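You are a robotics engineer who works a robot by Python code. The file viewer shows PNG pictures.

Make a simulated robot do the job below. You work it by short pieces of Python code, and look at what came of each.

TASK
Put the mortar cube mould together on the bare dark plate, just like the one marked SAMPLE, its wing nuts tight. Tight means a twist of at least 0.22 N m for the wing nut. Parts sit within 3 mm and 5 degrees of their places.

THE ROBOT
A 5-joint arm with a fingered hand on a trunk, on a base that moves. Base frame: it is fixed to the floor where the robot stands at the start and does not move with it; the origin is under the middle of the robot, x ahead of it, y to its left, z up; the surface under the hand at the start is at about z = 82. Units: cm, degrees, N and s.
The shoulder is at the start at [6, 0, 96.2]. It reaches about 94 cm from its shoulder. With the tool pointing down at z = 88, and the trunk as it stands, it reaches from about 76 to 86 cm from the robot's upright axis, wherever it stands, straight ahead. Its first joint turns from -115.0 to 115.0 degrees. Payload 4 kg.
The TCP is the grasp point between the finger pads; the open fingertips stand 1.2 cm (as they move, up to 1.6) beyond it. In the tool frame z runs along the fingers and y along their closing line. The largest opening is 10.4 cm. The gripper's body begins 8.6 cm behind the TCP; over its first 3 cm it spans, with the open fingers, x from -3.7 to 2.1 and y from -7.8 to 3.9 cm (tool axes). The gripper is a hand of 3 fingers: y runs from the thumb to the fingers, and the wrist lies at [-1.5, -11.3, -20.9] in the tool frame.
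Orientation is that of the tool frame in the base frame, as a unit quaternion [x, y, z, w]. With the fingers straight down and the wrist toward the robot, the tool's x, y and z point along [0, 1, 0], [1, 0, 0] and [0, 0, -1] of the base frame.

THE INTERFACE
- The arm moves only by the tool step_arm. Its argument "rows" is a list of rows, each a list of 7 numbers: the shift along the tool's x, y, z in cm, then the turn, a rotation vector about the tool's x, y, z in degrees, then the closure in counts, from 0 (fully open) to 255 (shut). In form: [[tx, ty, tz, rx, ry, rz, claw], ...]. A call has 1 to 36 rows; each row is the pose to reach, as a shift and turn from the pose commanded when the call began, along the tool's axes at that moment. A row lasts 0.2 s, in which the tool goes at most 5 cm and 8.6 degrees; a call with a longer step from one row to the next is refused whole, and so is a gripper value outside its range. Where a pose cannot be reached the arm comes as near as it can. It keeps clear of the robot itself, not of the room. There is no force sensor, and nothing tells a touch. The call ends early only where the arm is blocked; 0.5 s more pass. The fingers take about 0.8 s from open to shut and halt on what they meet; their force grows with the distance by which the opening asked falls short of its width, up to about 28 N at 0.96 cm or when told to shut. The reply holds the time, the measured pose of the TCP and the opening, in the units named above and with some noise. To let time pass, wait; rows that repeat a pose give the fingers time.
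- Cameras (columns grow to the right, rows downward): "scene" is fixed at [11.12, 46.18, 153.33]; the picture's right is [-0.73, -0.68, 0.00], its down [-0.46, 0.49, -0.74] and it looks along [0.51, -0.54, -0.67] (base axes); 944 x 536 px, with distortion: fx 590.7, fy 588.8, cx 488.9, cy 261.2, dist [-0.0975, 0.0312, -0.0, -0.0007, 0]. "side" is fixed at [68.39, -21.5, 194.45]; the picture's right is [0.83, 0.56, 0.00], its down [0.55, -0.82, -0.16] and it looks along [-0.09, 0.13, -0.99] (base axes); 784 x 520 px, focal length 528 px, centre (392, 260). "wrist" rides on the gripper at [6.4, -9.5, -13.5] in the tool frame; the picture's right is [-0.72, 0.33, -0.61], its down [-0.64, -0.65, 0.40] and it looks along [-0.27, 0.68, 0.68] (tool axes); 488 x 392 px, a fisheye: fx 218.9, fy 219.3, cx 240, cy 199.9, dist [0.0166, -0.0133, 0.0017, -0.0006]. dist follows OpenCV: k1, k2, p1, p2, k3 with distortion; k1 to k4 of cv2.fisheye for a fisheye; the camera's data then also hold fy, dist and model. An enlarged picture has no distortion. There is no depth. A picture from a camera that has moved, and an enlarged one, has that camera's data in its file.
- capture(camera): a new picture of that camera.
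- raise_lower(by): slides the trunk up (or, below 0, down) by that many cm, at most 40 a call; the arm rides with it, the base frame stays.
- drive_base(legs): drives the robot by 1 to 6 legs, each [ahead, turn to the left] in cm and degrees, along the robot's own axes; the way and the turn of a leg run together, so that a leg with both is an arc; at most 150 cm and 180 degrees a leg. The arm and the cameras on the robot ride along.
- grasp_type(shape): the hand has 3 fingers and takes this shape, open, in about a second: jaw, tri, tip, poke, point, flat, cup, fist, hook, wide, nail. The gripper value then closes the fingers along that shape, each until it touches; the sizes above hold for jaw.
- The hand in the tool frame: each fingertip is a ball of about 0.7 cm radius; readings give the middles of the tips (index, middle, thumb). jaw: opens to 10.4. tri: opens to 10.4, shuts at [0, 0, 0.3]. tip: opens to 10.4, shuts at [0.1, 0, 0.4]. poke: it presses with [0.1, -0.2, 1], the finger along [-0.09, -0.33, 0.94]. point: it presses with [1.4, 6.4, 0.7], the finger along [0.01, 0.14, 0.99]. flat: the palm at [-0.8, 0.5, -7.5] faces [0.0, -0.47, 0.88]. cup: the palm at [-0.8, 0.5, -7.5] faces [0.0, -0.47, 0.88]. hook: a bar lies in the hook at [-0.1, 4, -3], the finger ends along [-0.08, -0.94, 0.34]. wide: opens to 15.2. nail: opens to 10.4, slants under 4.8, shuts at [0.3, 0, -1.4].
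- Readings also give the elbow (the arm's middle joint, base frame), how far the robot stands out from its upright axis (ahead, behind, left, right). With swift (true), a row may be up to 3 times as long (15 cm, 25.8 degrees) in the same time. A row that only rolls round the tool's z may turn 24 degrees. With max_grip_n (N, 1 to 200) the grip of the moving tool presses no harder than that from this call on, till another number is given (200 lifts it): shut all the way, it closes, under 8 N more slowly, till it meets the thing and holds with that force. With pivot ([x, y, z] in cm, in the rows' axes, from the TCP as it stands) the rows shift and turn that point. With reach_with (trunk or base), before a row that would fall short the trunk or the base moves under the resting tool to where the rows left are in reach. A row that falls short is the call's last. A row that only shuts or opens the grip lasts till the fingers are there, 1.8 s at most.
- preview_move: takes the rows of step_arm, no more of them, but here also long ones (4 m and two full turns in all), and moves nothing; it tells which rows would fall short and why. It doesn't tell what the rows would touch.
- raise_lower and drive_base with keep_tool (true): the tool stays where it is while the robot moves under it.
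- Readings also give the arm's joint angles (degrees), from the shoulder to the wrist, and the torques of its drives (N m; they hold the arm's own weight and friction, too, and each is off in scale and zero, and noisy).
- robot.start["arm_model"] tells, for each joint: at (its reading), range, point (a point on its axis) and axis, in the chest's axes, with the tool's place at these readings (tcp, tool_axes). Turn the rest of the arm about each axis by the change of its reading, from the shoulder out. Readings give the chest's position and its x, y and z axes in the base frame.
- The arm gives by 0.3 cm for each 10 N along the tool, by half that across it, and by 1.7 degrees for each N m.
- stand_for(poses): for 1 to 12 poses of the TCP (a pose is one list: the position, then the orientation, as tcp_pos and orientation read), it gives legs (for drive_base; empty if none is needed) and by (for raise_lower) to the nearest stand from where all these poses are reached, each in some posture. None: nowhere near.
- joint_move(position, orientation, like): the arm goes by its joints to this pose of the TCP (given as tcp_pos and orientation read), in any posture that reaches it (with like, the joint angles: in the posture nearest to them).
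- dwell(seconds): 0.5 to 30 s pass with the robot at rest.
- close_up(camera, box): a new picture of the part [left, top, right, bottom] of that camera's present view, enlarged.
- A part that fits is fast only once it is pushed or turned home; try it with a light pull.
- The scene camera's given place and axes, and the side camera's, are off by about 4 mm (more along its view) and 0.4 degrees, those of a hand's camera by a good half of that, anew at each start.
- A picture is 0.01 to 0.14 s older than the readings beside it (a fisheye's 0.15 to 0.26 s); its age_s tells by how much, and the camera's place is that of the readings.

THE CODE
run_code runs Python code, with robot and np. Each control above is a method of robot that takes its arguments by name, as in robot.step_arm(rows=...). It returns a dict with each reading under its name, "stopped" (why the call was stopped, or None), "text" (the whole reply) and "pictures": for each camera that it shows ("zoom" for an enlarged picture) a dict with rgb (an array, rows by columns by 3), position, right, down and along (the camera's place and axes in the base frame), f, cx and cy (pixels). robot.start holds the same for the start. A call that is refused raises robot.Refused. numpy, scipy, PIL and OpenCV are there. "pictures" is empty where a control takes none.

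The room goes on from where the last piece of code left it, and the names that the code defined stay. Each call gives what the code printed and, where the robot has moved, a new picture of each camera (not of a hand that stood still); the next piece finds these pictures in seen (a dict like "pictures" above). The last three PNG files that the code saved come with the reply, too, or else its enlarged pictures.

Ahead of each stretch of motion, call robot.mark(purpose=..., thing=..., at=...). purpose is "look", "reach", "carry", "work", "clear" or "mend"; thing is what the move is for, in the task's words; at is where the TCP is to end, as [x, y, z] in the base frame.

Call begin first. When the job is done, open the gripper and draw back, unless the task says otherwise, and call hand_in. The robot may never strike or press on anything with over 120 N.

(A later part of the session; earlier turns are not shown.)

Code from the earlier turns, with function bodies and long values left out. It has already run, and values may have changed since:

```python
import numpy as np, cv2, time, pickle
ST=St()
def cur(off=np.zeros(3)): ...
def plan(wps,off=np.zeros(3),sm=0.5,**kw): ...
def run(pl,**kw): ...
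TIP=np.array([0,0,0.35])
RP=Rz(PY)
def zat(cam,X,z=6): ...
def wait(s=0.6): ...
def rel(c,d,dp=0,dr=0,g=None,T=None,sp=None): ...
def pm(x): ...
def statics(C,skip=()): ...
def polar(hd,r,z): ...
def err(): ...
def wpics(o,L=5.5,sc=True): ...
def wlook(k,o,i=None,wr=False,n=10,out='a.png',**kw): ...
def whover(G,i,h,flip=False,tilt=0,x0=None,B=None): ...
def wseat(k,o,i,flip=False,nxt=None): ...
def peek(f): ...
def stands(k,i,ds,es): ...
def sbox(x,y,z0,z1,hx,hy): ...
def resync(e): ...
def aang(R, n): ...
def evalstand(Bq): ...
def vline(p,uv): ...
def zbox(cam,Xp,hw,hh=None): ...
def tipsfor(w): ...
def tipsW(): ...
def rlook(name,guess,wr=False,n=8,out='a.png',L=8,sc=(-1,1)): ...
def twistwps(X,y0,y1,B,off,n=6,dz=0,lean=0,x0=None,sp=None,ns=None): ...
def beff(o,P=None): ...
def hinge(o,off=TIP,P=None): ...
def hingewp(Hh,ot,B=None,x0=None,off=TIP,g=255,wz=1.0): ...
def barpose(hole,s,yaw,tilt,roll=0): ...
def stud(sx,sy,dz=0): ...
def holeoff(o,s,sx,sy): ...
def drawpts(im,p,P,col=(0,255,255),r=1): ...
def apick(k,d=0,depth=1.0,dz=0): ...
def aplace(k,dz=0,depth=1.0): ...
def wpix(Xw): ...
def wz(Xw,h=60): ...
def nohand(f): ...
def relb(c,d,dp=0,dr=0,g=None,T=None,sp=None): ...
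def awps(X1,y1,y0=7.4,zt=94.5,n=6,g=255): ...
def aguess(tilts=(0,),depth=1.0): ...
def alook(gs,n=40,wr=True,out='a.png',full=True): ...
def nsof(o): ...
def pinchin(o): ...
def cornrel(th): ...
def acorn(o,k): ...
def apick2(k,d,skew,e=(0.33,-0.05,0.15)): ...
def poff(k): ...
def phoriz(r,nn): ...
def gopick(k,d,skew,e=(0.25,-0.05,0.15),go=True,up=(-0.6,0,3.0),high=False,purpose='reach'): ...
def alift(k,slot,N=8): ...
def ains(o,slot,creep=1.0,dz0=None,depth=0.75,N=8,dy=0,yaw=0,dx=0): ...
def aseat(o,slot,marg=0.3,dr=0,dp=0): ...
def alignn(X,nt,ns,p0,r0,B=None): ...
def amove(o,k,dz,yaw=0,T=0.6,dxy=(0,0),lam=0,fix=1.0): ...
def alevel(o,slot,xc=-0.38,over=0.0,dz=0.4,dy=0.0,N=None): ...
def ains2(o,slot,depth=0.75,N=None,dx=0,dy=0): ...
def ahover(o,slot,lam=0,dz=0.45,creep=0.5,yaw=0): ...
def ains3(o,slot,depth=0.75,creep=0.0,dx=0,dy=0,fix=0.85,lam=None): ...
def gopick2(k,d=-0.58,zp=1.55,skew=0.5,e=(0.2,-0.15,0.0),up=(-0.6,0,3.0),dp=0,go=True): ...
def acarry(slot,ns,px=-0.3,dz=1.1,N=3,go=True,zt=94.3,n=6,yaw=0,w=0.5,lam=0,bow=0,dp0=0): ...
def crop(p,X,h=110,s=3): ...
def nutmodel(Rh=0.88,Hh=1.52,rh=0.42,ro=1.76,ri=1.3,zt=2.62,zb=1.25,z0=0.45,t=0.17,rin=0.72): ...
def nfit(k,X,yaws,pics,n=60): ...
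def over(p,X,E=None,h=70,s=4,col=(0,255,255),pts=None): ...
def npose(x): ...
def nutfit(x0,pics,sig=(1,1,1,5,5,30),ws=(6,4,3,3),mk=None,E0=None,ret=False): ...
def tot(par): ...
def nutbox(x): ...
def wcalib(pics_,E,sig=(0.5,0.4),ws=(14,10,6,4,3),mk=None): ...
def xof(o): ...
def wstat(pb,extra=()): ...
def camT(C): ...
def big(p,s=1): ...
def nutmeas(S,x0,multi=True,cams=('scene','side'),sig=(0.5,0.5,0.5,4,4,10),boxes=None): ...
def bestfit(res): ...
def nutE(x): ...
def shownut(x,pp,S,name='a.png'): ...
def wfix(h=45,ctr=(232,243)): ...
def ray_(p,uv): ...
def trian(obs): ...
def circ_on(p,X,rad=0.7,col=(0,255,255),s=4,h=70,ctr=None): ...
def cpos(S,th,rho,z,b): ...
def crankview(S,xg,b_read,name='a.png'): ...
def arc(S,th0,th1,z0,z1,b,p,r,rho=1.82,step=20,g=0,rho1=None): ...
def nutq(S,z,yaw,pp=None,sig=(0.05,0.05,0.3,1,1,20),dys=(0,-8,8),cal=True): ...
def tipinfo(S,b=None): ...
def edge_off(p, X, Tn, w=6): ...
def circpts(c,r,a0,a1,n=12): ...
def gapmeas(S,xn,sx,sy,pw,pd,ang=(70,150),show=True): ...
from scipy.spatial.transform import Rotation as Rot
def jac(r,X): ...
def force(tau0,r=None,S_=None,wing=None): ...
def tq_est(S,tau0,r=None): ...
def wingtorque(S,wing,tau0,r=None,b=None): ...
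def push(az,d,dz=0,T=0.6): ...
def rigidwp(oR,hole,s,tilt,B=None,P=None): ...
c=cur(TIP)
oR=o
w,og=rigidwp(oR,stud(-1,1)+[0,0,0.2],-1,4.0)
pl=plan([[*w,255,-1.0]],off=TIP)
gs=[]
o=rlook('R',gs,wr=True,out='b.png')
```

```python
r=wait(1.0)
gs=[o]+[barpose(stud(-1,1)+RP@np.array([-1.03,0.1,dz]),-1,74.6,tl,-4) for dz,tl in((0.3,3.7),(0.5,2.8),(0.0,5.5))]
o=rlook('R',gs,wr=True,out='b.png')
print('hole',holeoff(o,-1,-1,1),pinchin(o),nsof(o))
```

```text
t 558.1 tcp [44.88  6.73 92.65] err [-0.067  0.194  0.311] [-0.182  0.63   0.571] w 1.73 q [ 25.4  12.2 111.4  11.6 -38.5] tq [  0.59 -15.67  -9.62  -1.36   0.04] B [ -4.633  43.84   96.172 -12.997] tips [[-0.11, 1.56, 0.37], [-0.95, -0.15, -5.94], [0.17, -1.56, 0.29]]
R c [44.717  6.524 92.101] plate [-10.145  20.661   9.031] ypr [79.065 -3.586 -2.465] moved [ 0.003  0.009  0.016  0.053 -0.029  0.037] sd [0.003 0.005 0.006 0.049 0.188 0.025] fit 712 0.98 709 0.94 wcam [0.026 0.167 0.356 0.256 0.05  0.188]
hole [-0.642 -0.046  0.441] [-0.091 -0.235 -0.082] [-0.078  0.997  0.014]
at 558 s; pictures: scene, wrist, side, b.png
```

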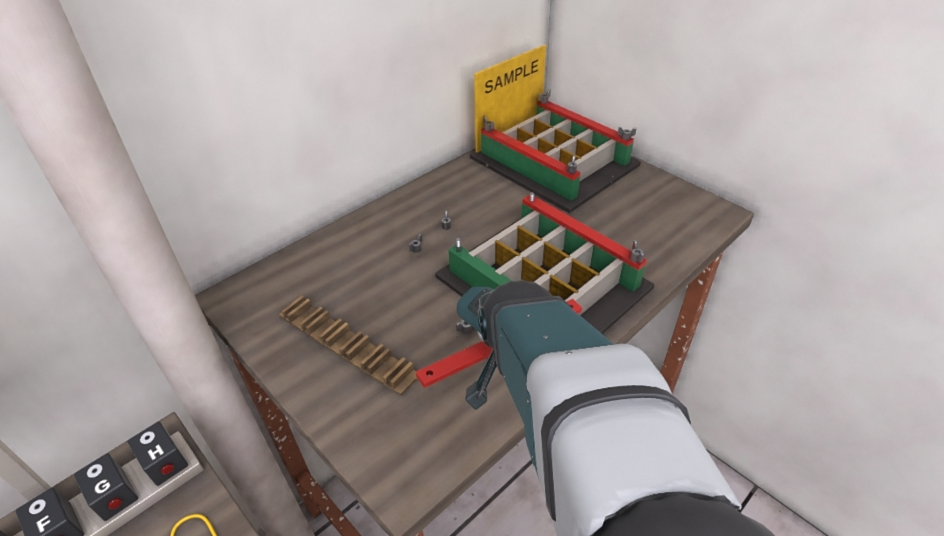

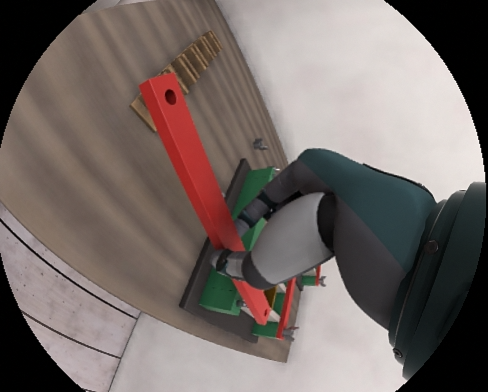

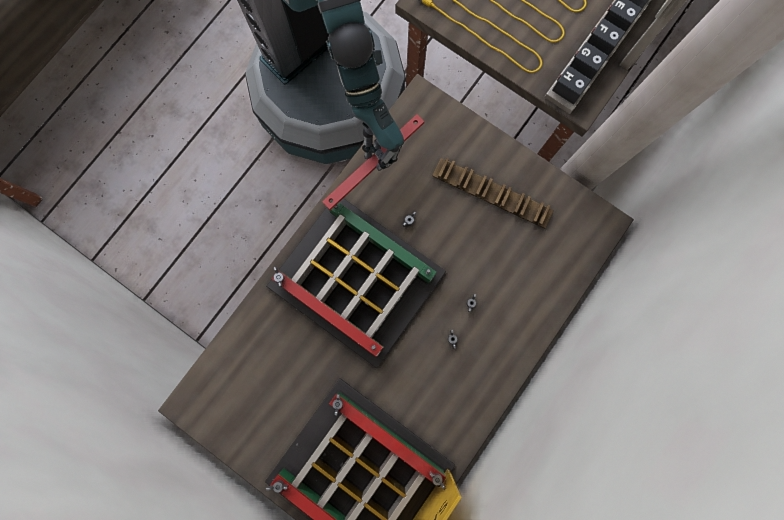

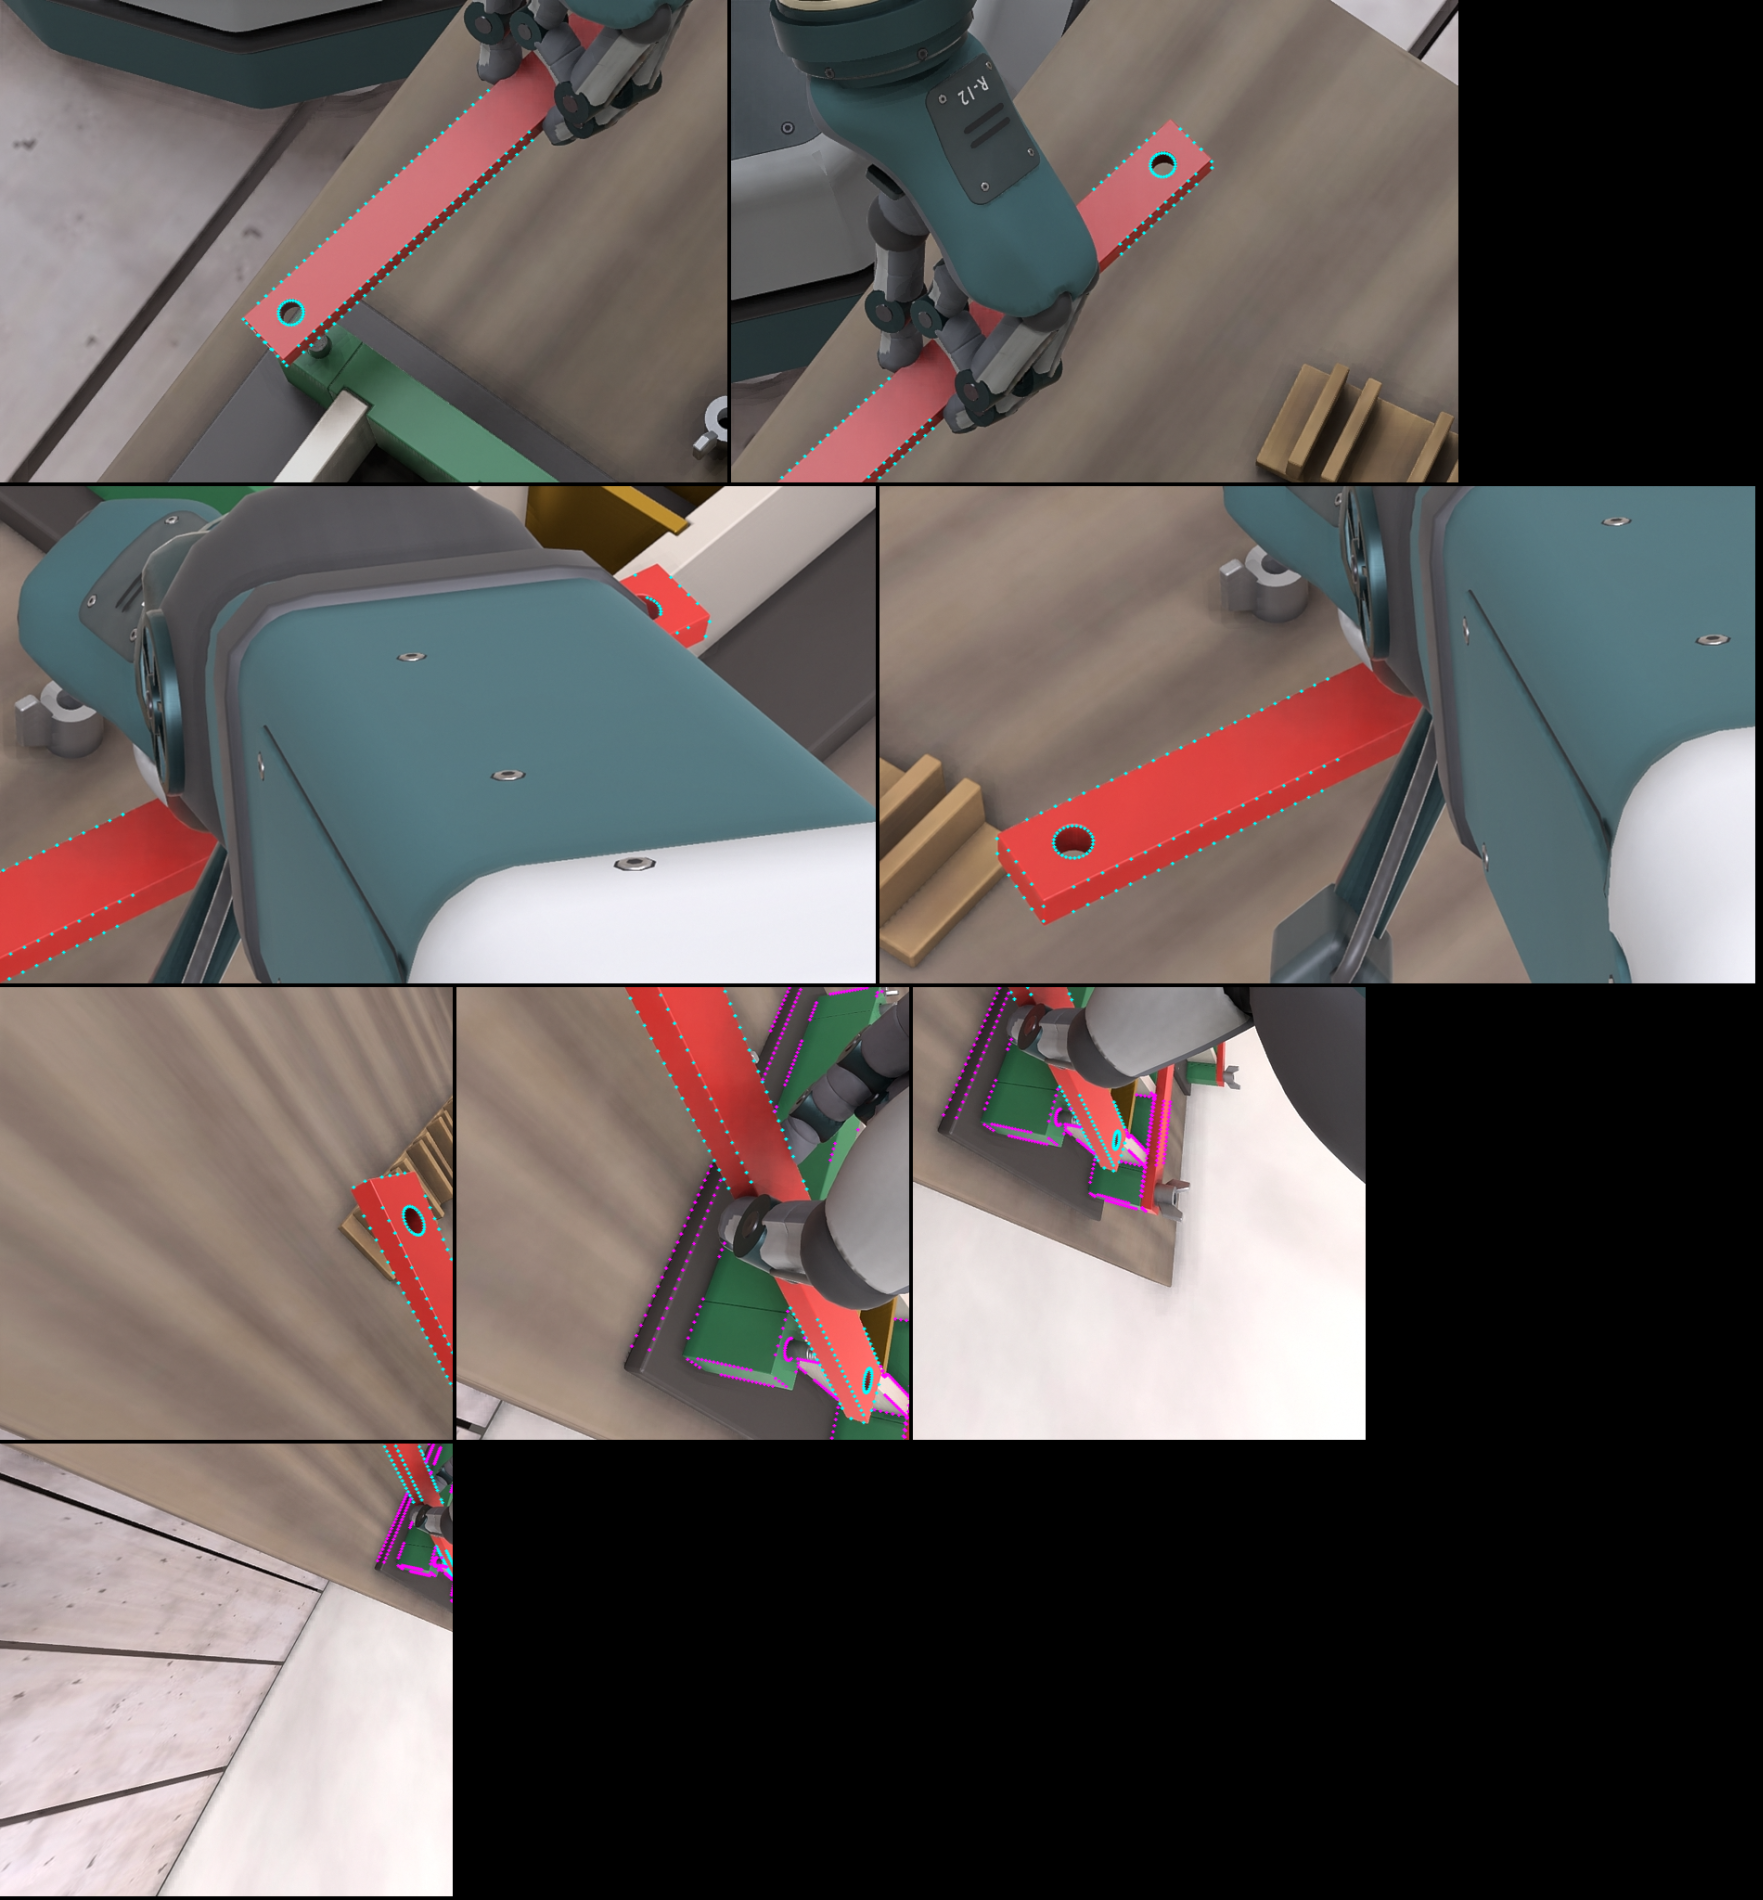

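```python
def holeo(o,s):
    Pc,Rc=ST.cmd; return Rc.T@(o[0]+o[1]@np.array([s*11.69,0,-0.475])-Pc)
def carried(o,P0,P1):
    Rb=P0[1].T@o[1]; ob=P0[1].T@(o[0]-P0[0]); return (P1[0]+P1[1]@ob,P1[1]@Rb)
def barmove(o,s,d,T=1.2,wt=1.0,wr=True):
    ho=holeo(o,s); c=cur(ho); P0=ST.cmd
    r=run(plan([rel(c,d,g=255,T=T)],off=ho))
    if wt: wait(wt)
    g=carried(o,P0,ST.cmd)
    o2=rlook('R',[g,o,(g[0]+[0,0,0.2],g[1])],wr=wr,out='b.png')
    print('near',holeoff(o2,-1,-1,1),'far',holeoff(o2,1,1,1),'pinch',pinchin(o2),nsof(o2))
    return o2
o=barmove(o,-1,[0.64,0.05,-0.15])
```

```text
t 560.1 tcp [45.5   6.68 92.37] err [-0.012  0.101  0.181] [-0.033  0.32   0.34 ] w 1.74 q [ 24.9  13.1 110.6  11.6 -38.2] tq [  0.38 -15.76  -9.84  -1.43   0.06] B [ -4.632  43.839  96.172 -12.997] tips [[-0.11, 1.56, 0.37], [-0.95, -0.15, -5.94], [0.0, -1.63, 0.27]]
t 561.1 tcp [45.49  6.68 92.36] err [-0.022  0.101  0.171] [-0.033  0.32   0.34 ] w 1.74 q [ 24.9  13.1 110.6  11.5 -38.2] tq [  0.47 -15.81  -9.68  -1.41   0.06] B [ -4.631  43.839  96.172 -12.997] tips [[-0.11, 1.56, 0.37], [-0.95, -0.15, -5.94], [0.0, -1.63, 0.27]]
R c [45.347  6.519 91.91 ] plate [-9.515 20.682  8.84 ] ypr [82.299 -3.393 -0.982] moved [ 0.015 -0.006  0.064 -0.335  0.475  0.159] sd [0.003 0.006 0.006 0.042 0.2   0.025] fit 679 0.99 788 0.91 wcam [-0.009  0.291  0.217  0.353  0.026  0.216]
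near [ 0.624 -0.133  0.289] far [-19.63   22.997   1.673] pinch [-0.065 -0.161 -0.035] [-0.02   1.     0.015]
at 561 s; pictures: scene, wrist, side, b.png
```

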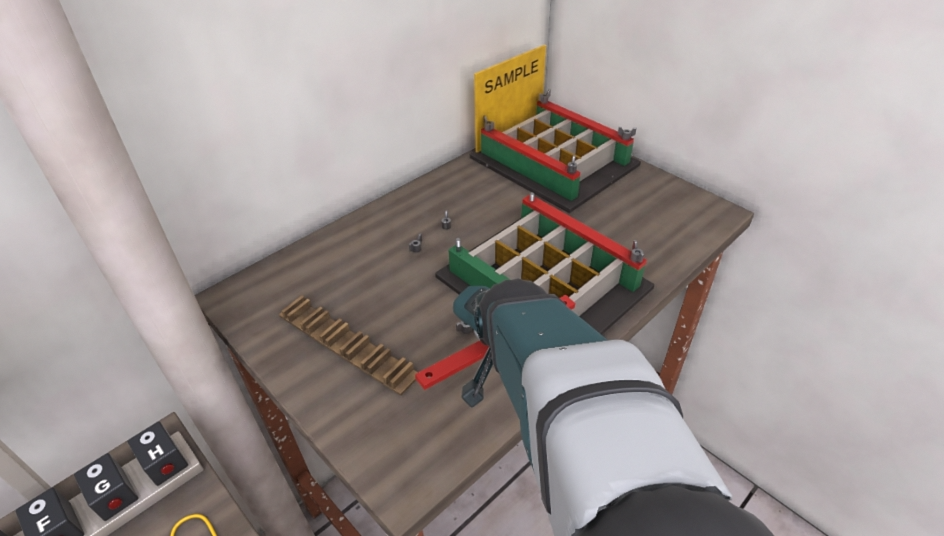

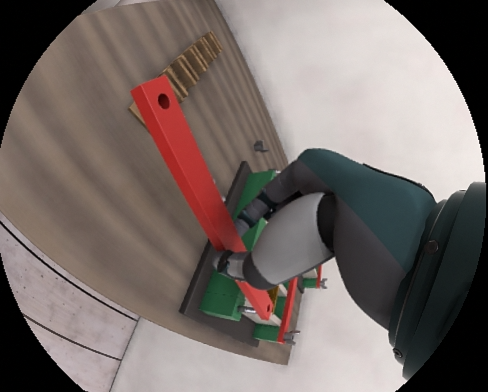

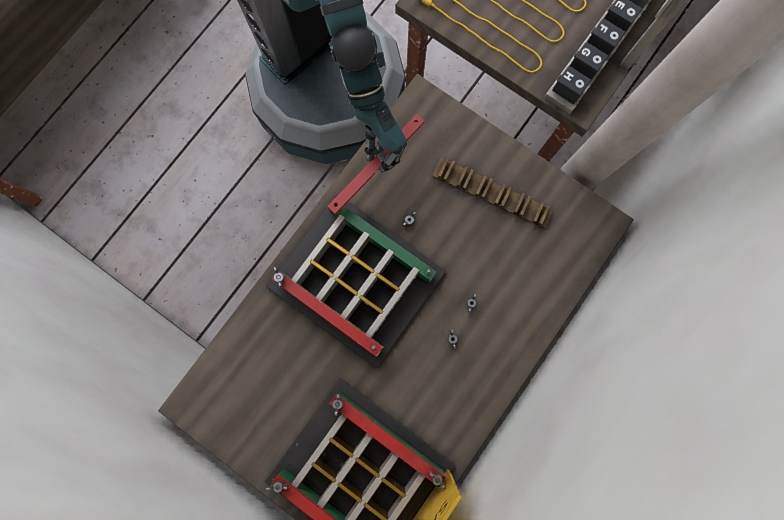

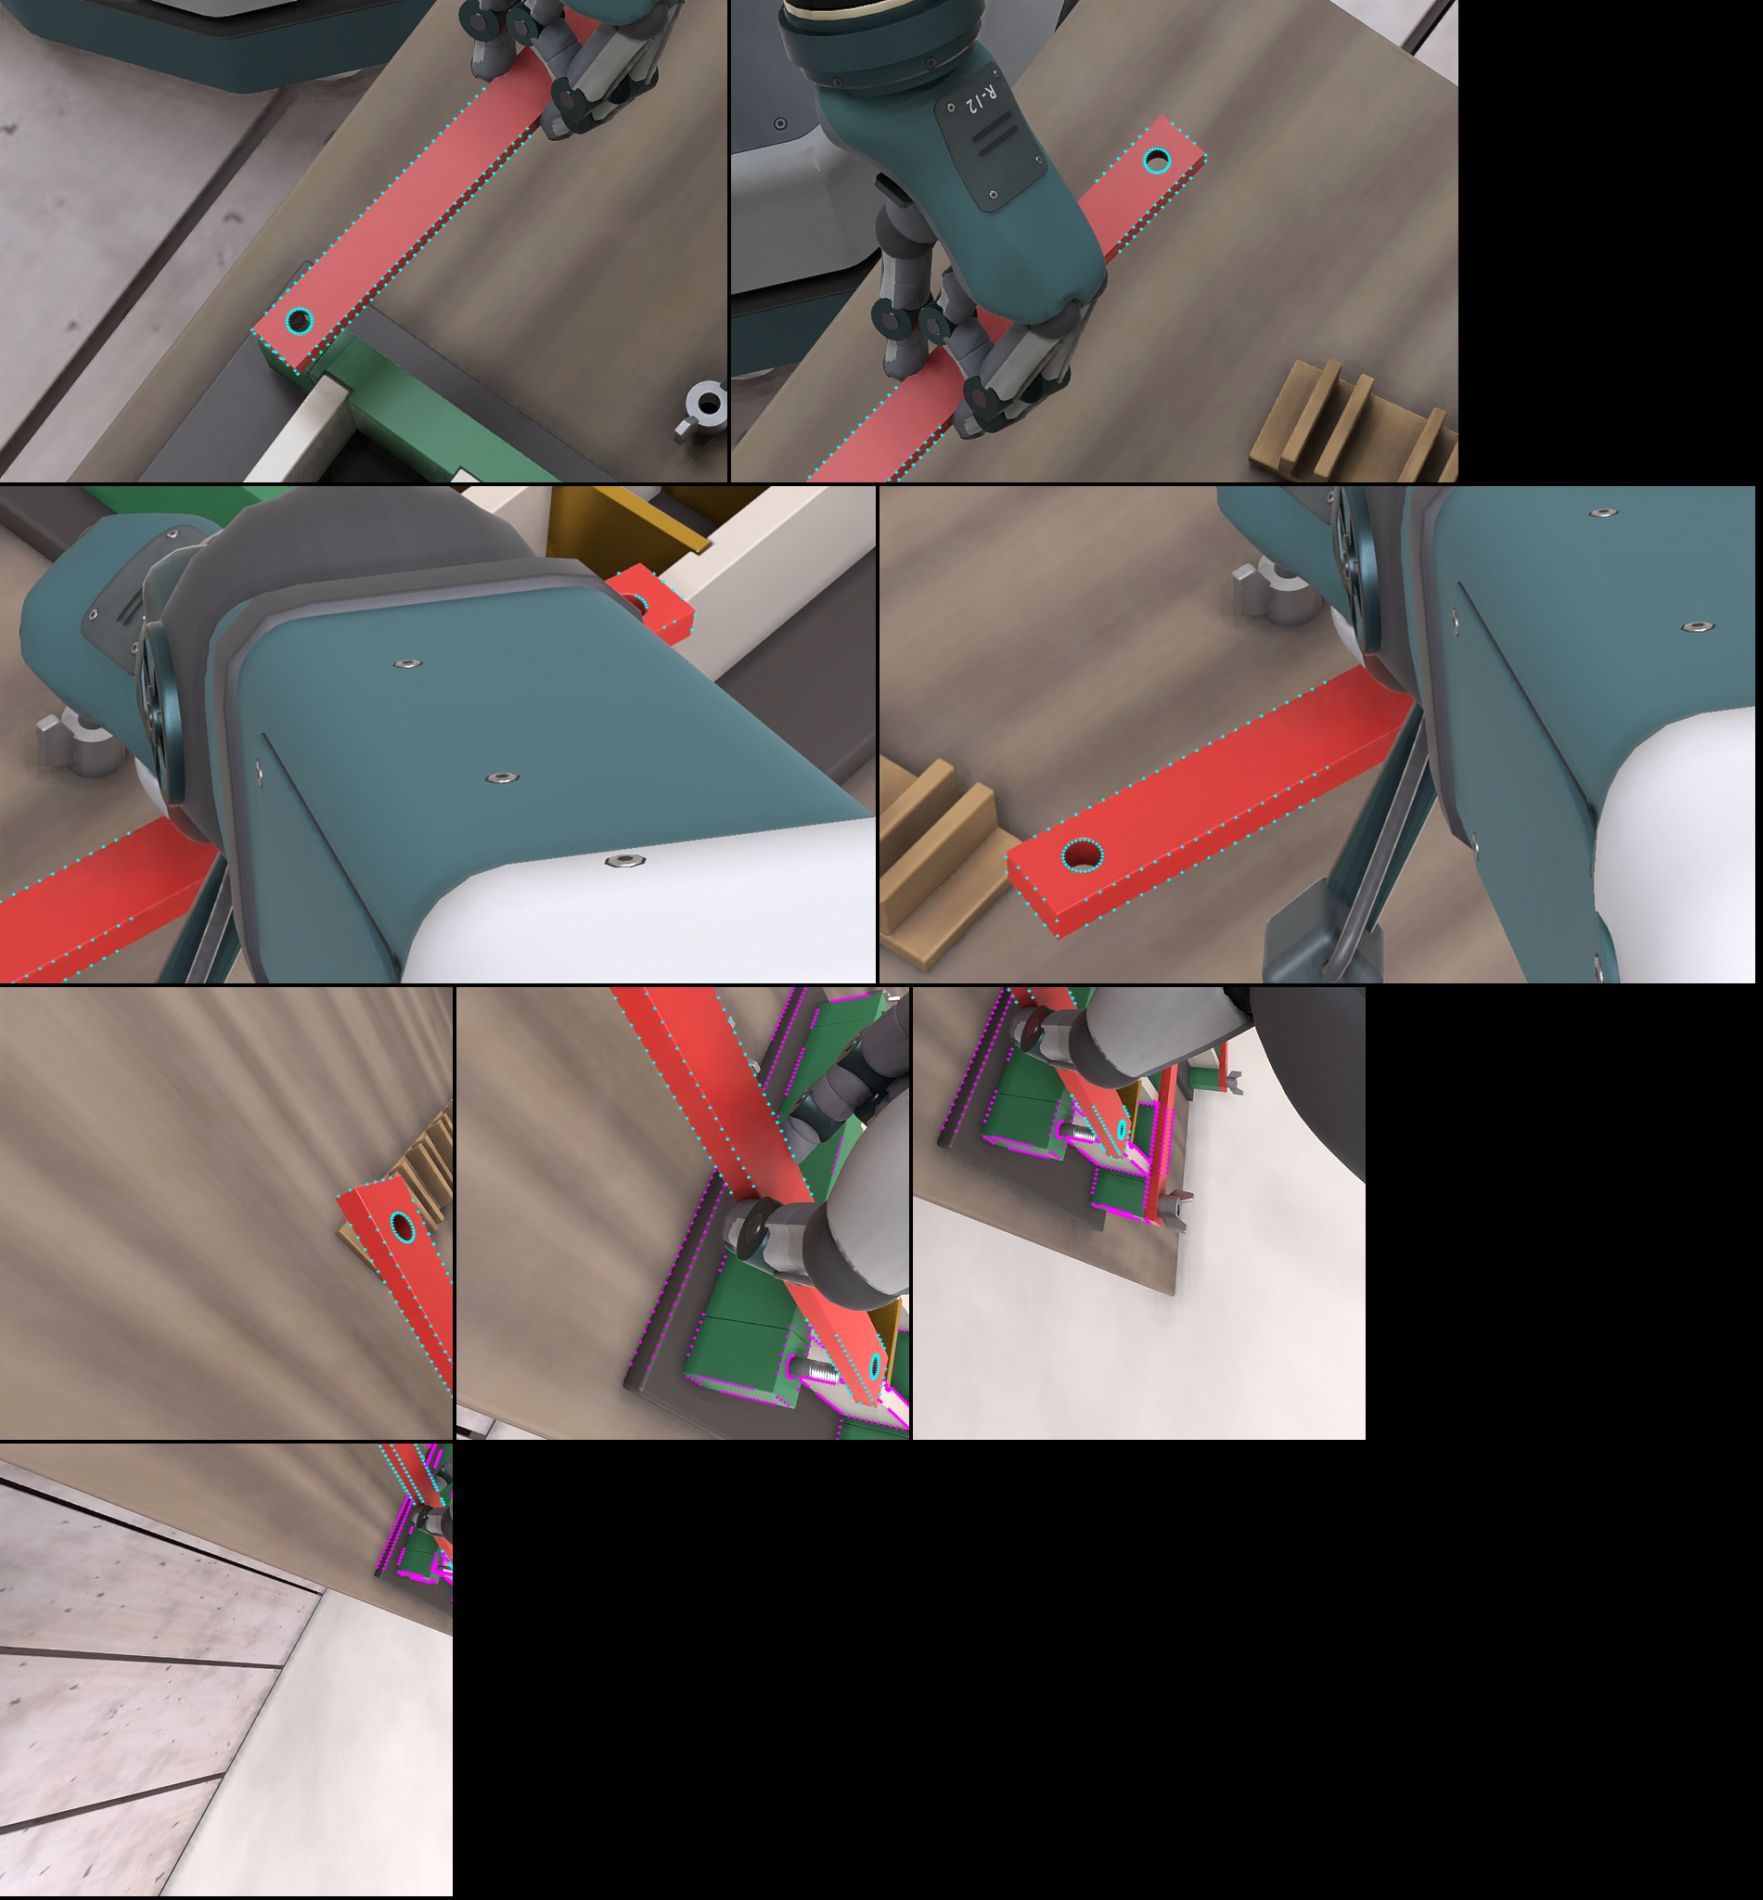

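```python
def yawed(o,dy):
    Q=Rot.from_euler('z',dy,degrees=True).as_matrix(); return (o[0],Q@o[1])
for i in range(5):
    robot.dwell(seconds=0.5)
    o=rlook('R',[o,yawed(o,-1.5),yawed(o,1.5),yawed(o,-3)],wr=False,out='b.png')
    print('   near',holeoff(o,-1,-1,1))
```

```text
R c [45.346  6.52  91.905] plate [-9.516 20.683  8.835] ypr [82.301 -3.373 -1.194] moved [-0.    -0.001 -0.001  0.005  0.015  0.   ] sd [0.003 0.005 0.007 0.062 0.28  0.028] fit 352 0.99 12 1.0 wcam [0.007 0.25  0.268 0.315 0.011 0.209]
   near [ 0.625 -0.133  0.288]
R c [45.345  6.52  91.904] plate [-9.517 20.683  8.834] ypr [82.308 -3.186 -1.186] moved [-0.    -0.001 -0.     0.003  0.018  0.001] sd [0.003 0.005 0.007 0.061 0.273 0.027] fit 353 0.99 12 1.0 wcam [0.007 0.25  0.268 0.315 0.011 0.209]
   near [ 0.624 -0.136  0.325]
R c [45.347  6.522 91.903] plate [-9.515 20.685  8.833] ypr [82.304 -3.246 -1.247] moved [-0.    -0.001 -0.    -0.001 -0.003 -0.001] sd [0.003 0.005 0.007 0.063 0.282 0.028] fit 352 0.99 12 1.0 wcam [0.007 0.25  0.268 0.315 0.011 0.209]
   near [ 0.626 -0.133  0.312]
R c [45.346  6.521 91.906] plate [-9.516 20.684  8.836] ypr [82.306 -3.37  -1.209] moved [-0.    -0.001 -0.001  0.005  0.024  0.001] sd [0.003 0.005 0.007 0.062 0.284 0.028] fit 352 0.99 12 1.0 wcam [0.007 0.25  0.268 0.315 0.011 0.209]
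   near [ 0.625 -0.132  0.289]
R c [45.347  6.524 91.903] plate [-9.516 20.686  8.833] ypr [82.307 -3.324 -1.227] moved [-0.    -0.    -0.    -0.002 -0.004 -0.002] sd [0.003 0.005 0.007 0.062 0.278 0.027] fit 352 0.99 12 1.0 wcam [0.007 0.25  0.268 0.315 0.011 0.209]
   near [ 0.626 -0.13   0.296]
at 564 s; pictures: scene, wrist, side, b.png
```

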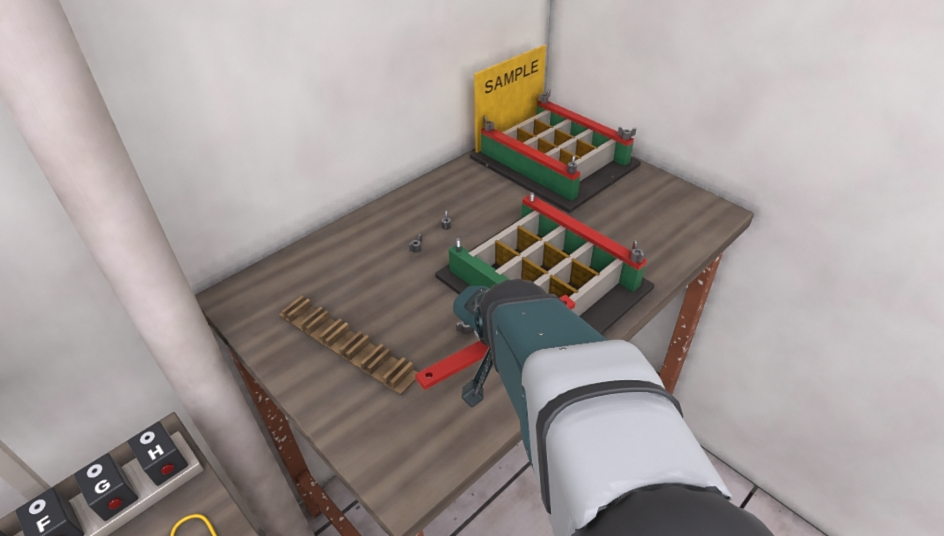

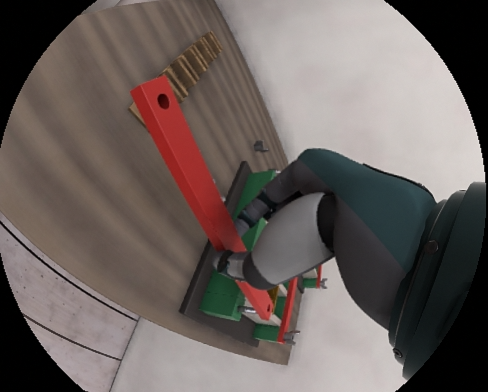

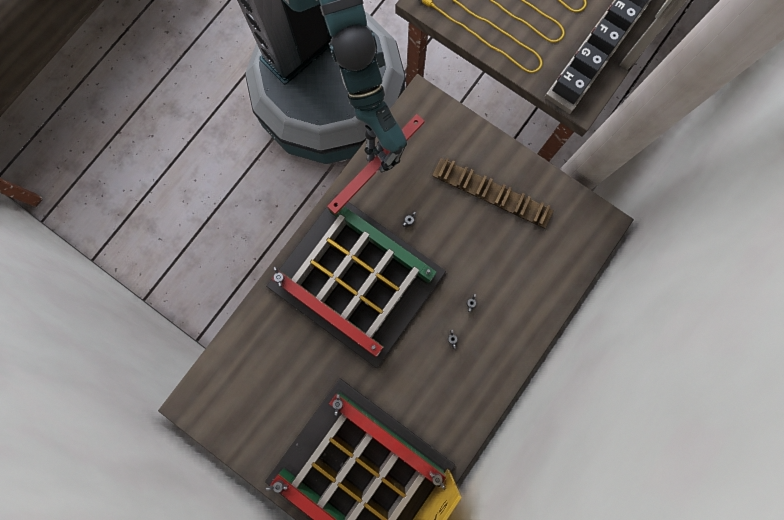

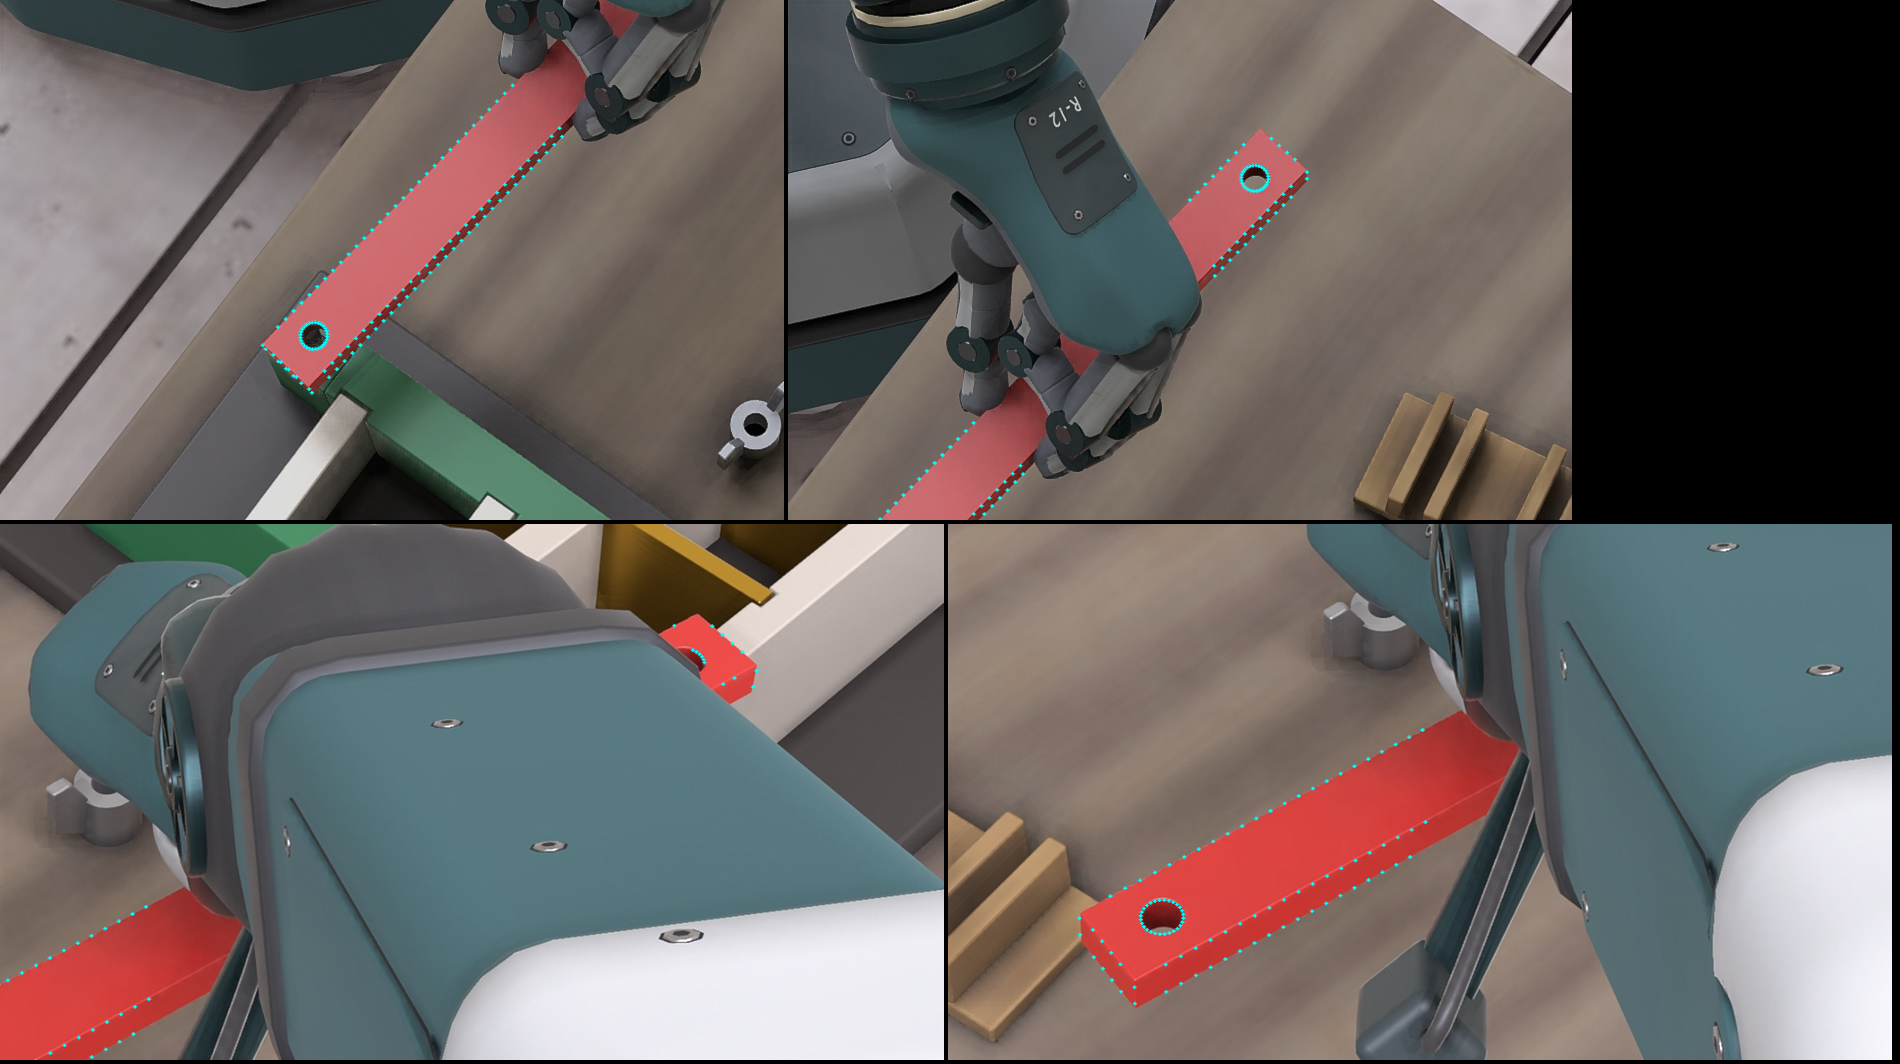

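```python
o=barmove(o,-1,[-0.62,0.13,-0.03],T=1.4,wt=0.6)
```

```text
t 565.7 tcp [44.87  6.8  92.49] err [-0.075  0.074  0.331] [-0.111  0.545  0.439] w 1.74 q [ 25.2  12.2 111.9  11.2 -38.4] tq [  0.46 -15.25  -9.85  -1.32   0.06] B [ -4.631  43.838  96.172 -12.997] tips [[-0.11, 1.56, 0.37], [-0.95, -0.15, -5.94], [0.0, -1.63, 0.27]]
t 566.3 tcp [44.86  6.8  92.47] err [-0.085  0.074  0.311] [-0.111  0.545  0.439] w 1.74 q [ 25.2  12.2 111.8  11.2 -38.4] tq [  0.59 -15.54  -9.65  -1.38   0.07] B [ -4.63   43.837  96.172 -12.997] tips [[-0.11, 1.56, 0.37], [-0.95, -0.15, -5.94], [0.0, -1.63, 0.27]]
R c [44.676  6.663 91.883] plate [-10.192  20.799   8.813] ypr [82.223 -3.215 -0.828] moved [ 0.013 -0.007  0.066 -0.142  0.656  0.153] sd [0.003 0.005 0.006 0.042 0.192 0.024] fit 678 0.97 716 0.93 wcam [-0.034  0.376  0.278  0.323 -0.087  0.084]
near [-0.07  -0.017  0.298] far [-20.293  23.112   1.609] pinch [-0.045 -0.264 -0.04 ] [-0.016  1.     0.016]
at 566 s; pictures: scene, wrist, side, b.png
```

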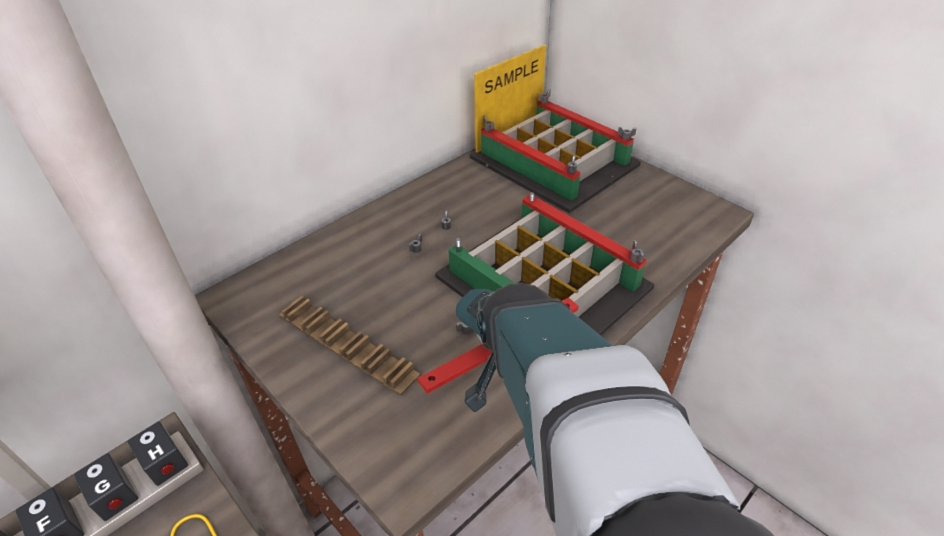

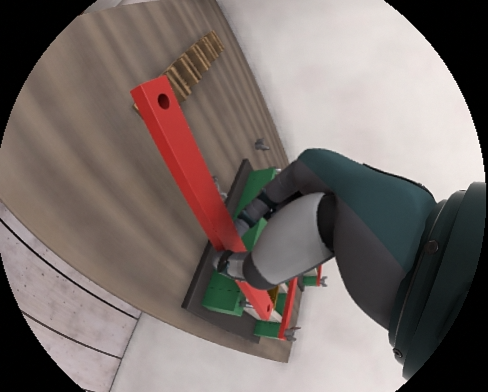

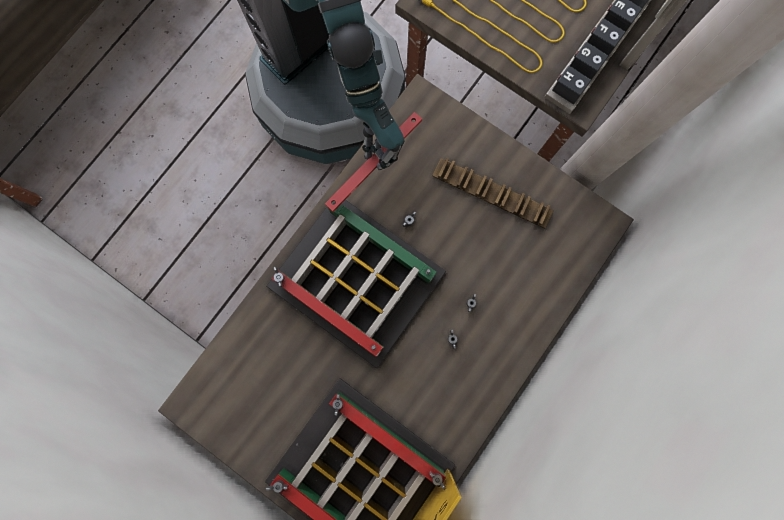

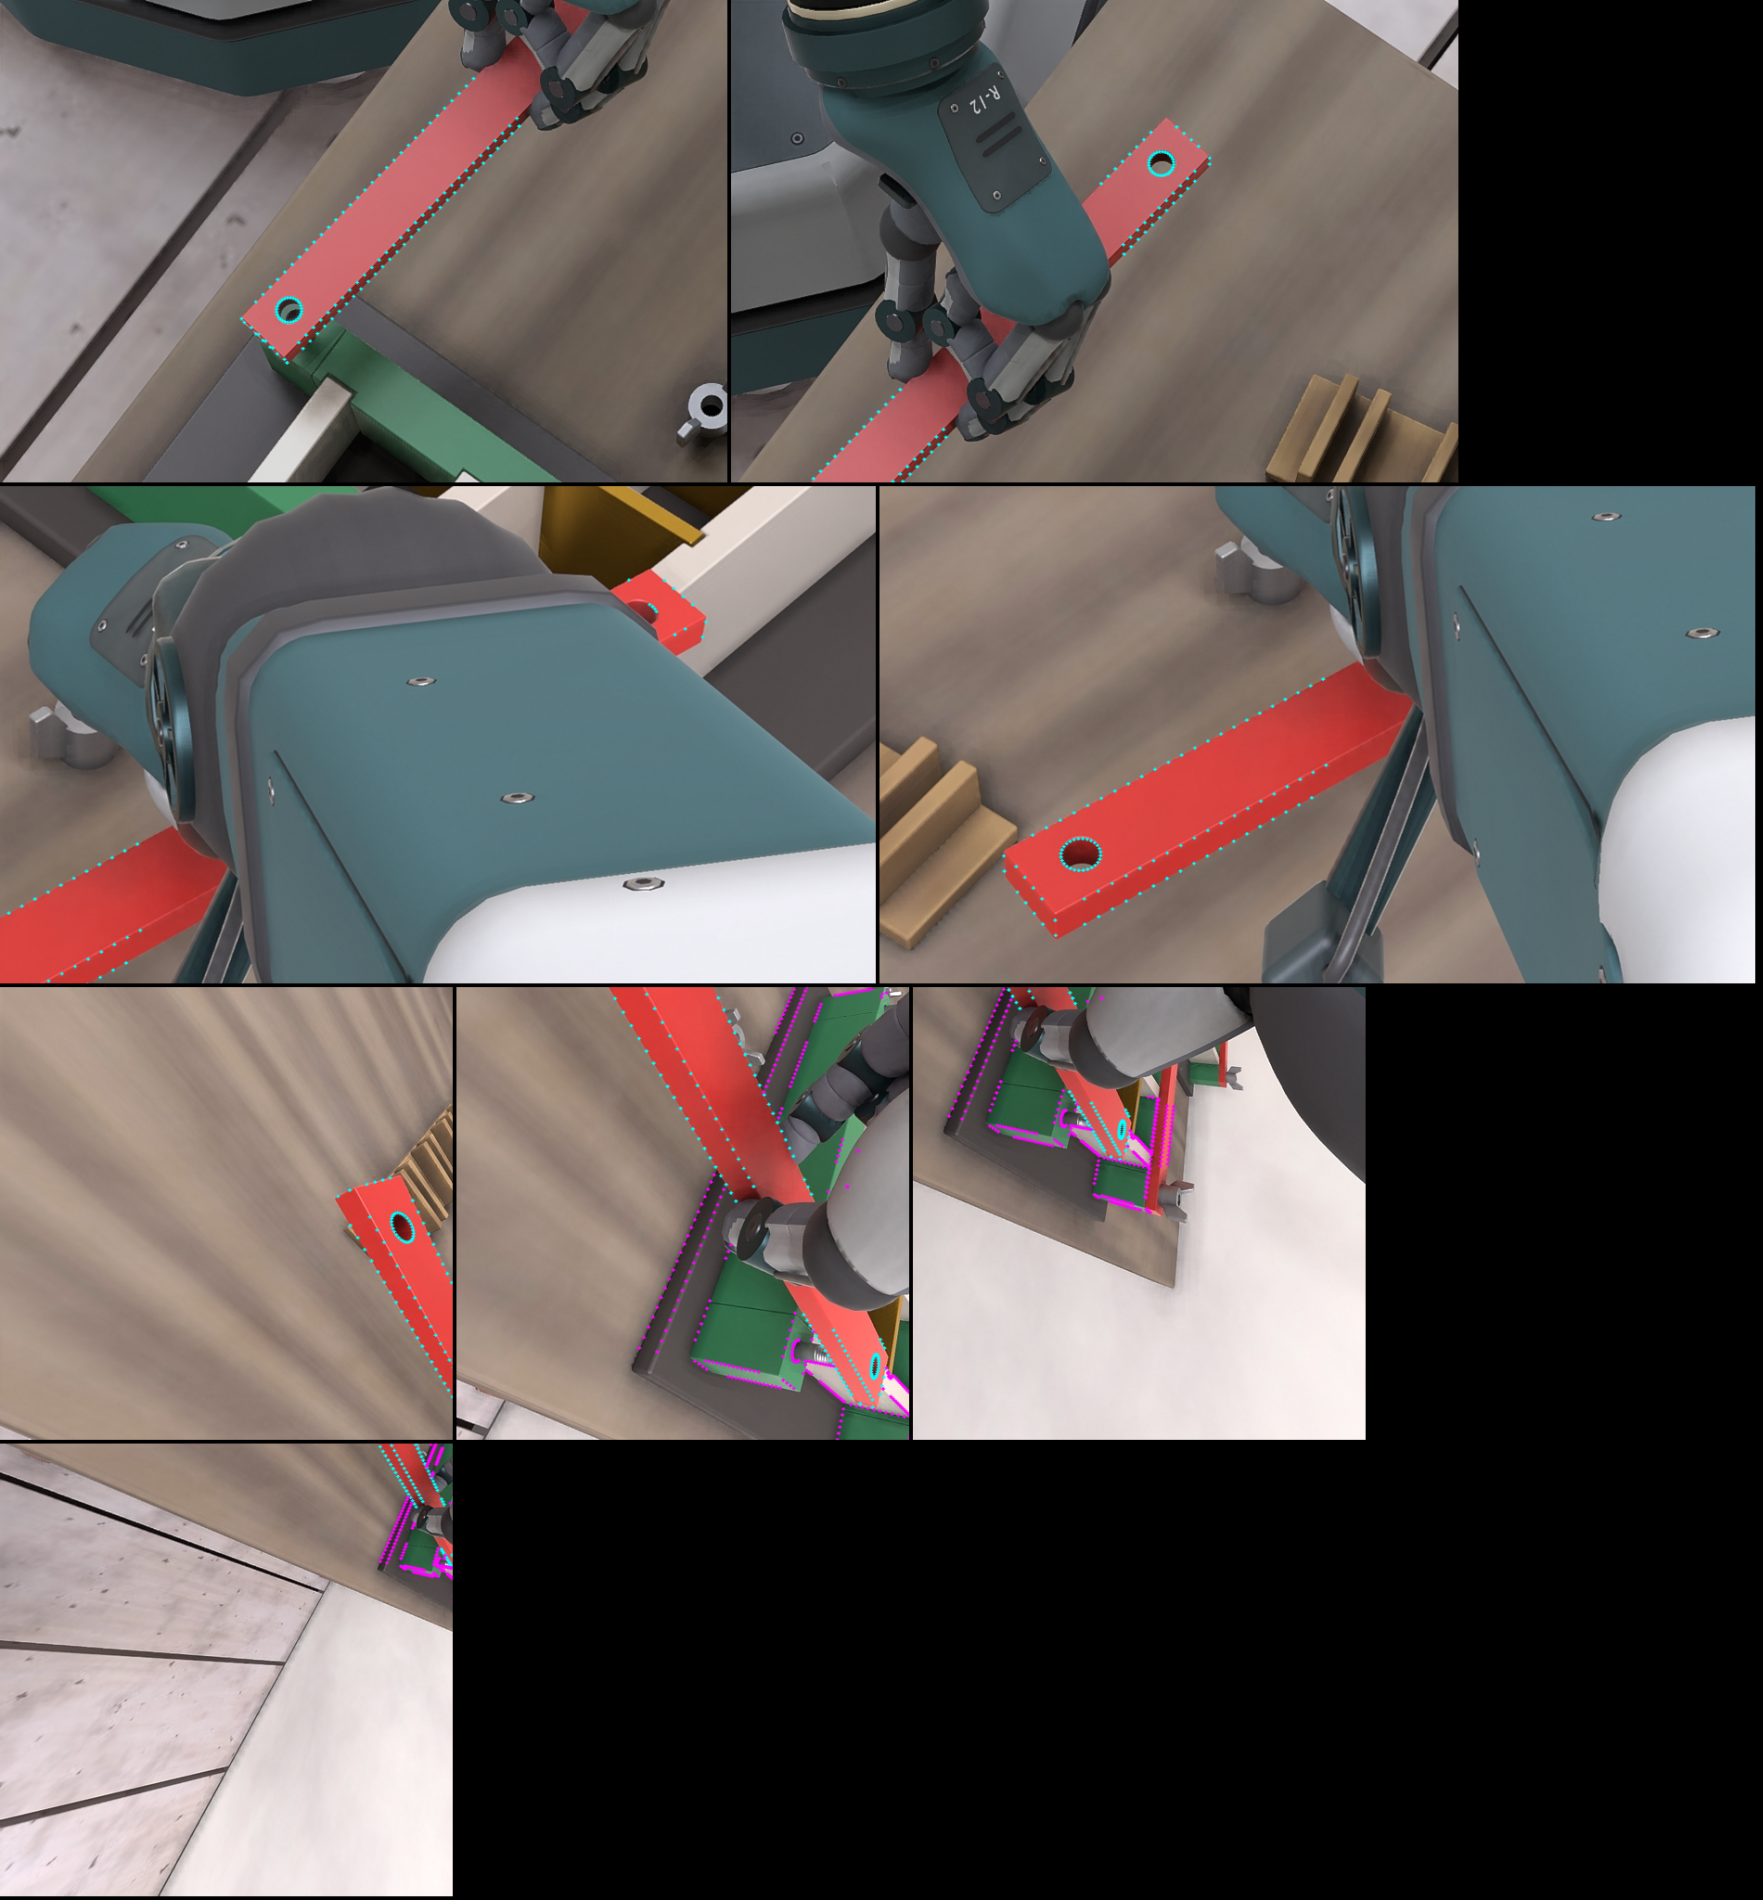

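```python
o=barmove(o,-1,[0.05,0.02,-1.0],T=1.4,wt=0.5)
big(zat('side',stud(-1,1))).save('a.png')
```

```text
t 568.5 tcp [44.83  6.92 91.44] err [-0.158  0.175  0.281] [-0.111  0.545  0.397] w 1.74 q [ 25.2  13.1 112.4   9.8 -38.4] tq [  0.45 -15.35  -9.72  -1.45   0.04] B [ -4.63   43.837  96.172 -12.997] tips [[-0.11, 1.56, 0.37], [-0.95, -0.15, -5.94], [0.06, -1.57, 0.31]]
t 569.0 tcp [44.83  6.91 91.44] err [-0.158  0.165  0.281] [-0.111  0.545  0.397] w 1.74 q [ 25.2  13.1 112.4   9.8 -38.4] tq [  0.52 -15.78  -9.51  -1.37   0.08] B [ -4.629  43.836  96.172 -12.997] tips [[-0.11, 1.56, 0.37], [-0.95, -0.15, -5.94], [0.06, -1.57, 0.31]]
R c [44.718  6.654 90.947] plate [-10.15   20.791   7.877] ypr [80.947  0.133 -1.631] moved [-0.03  -0.    -0.109  0.122  0.451 -0.012] sd [0.003 0.005 0.005 0.045 0.189 0.018] fit 726 0.99 597 0.93 wcam [-0.007  0.267  0.366  0.245  0.039  0.111]
near [-0.285 -0.034  0.045] far [-19.988  23.056  -0.01 ] pinch [-0.008 -0.257 -0.111] [-0.042  0.999  0.013]
at 569 s; pictures: scene, wrist, side, b.png, a.png
```

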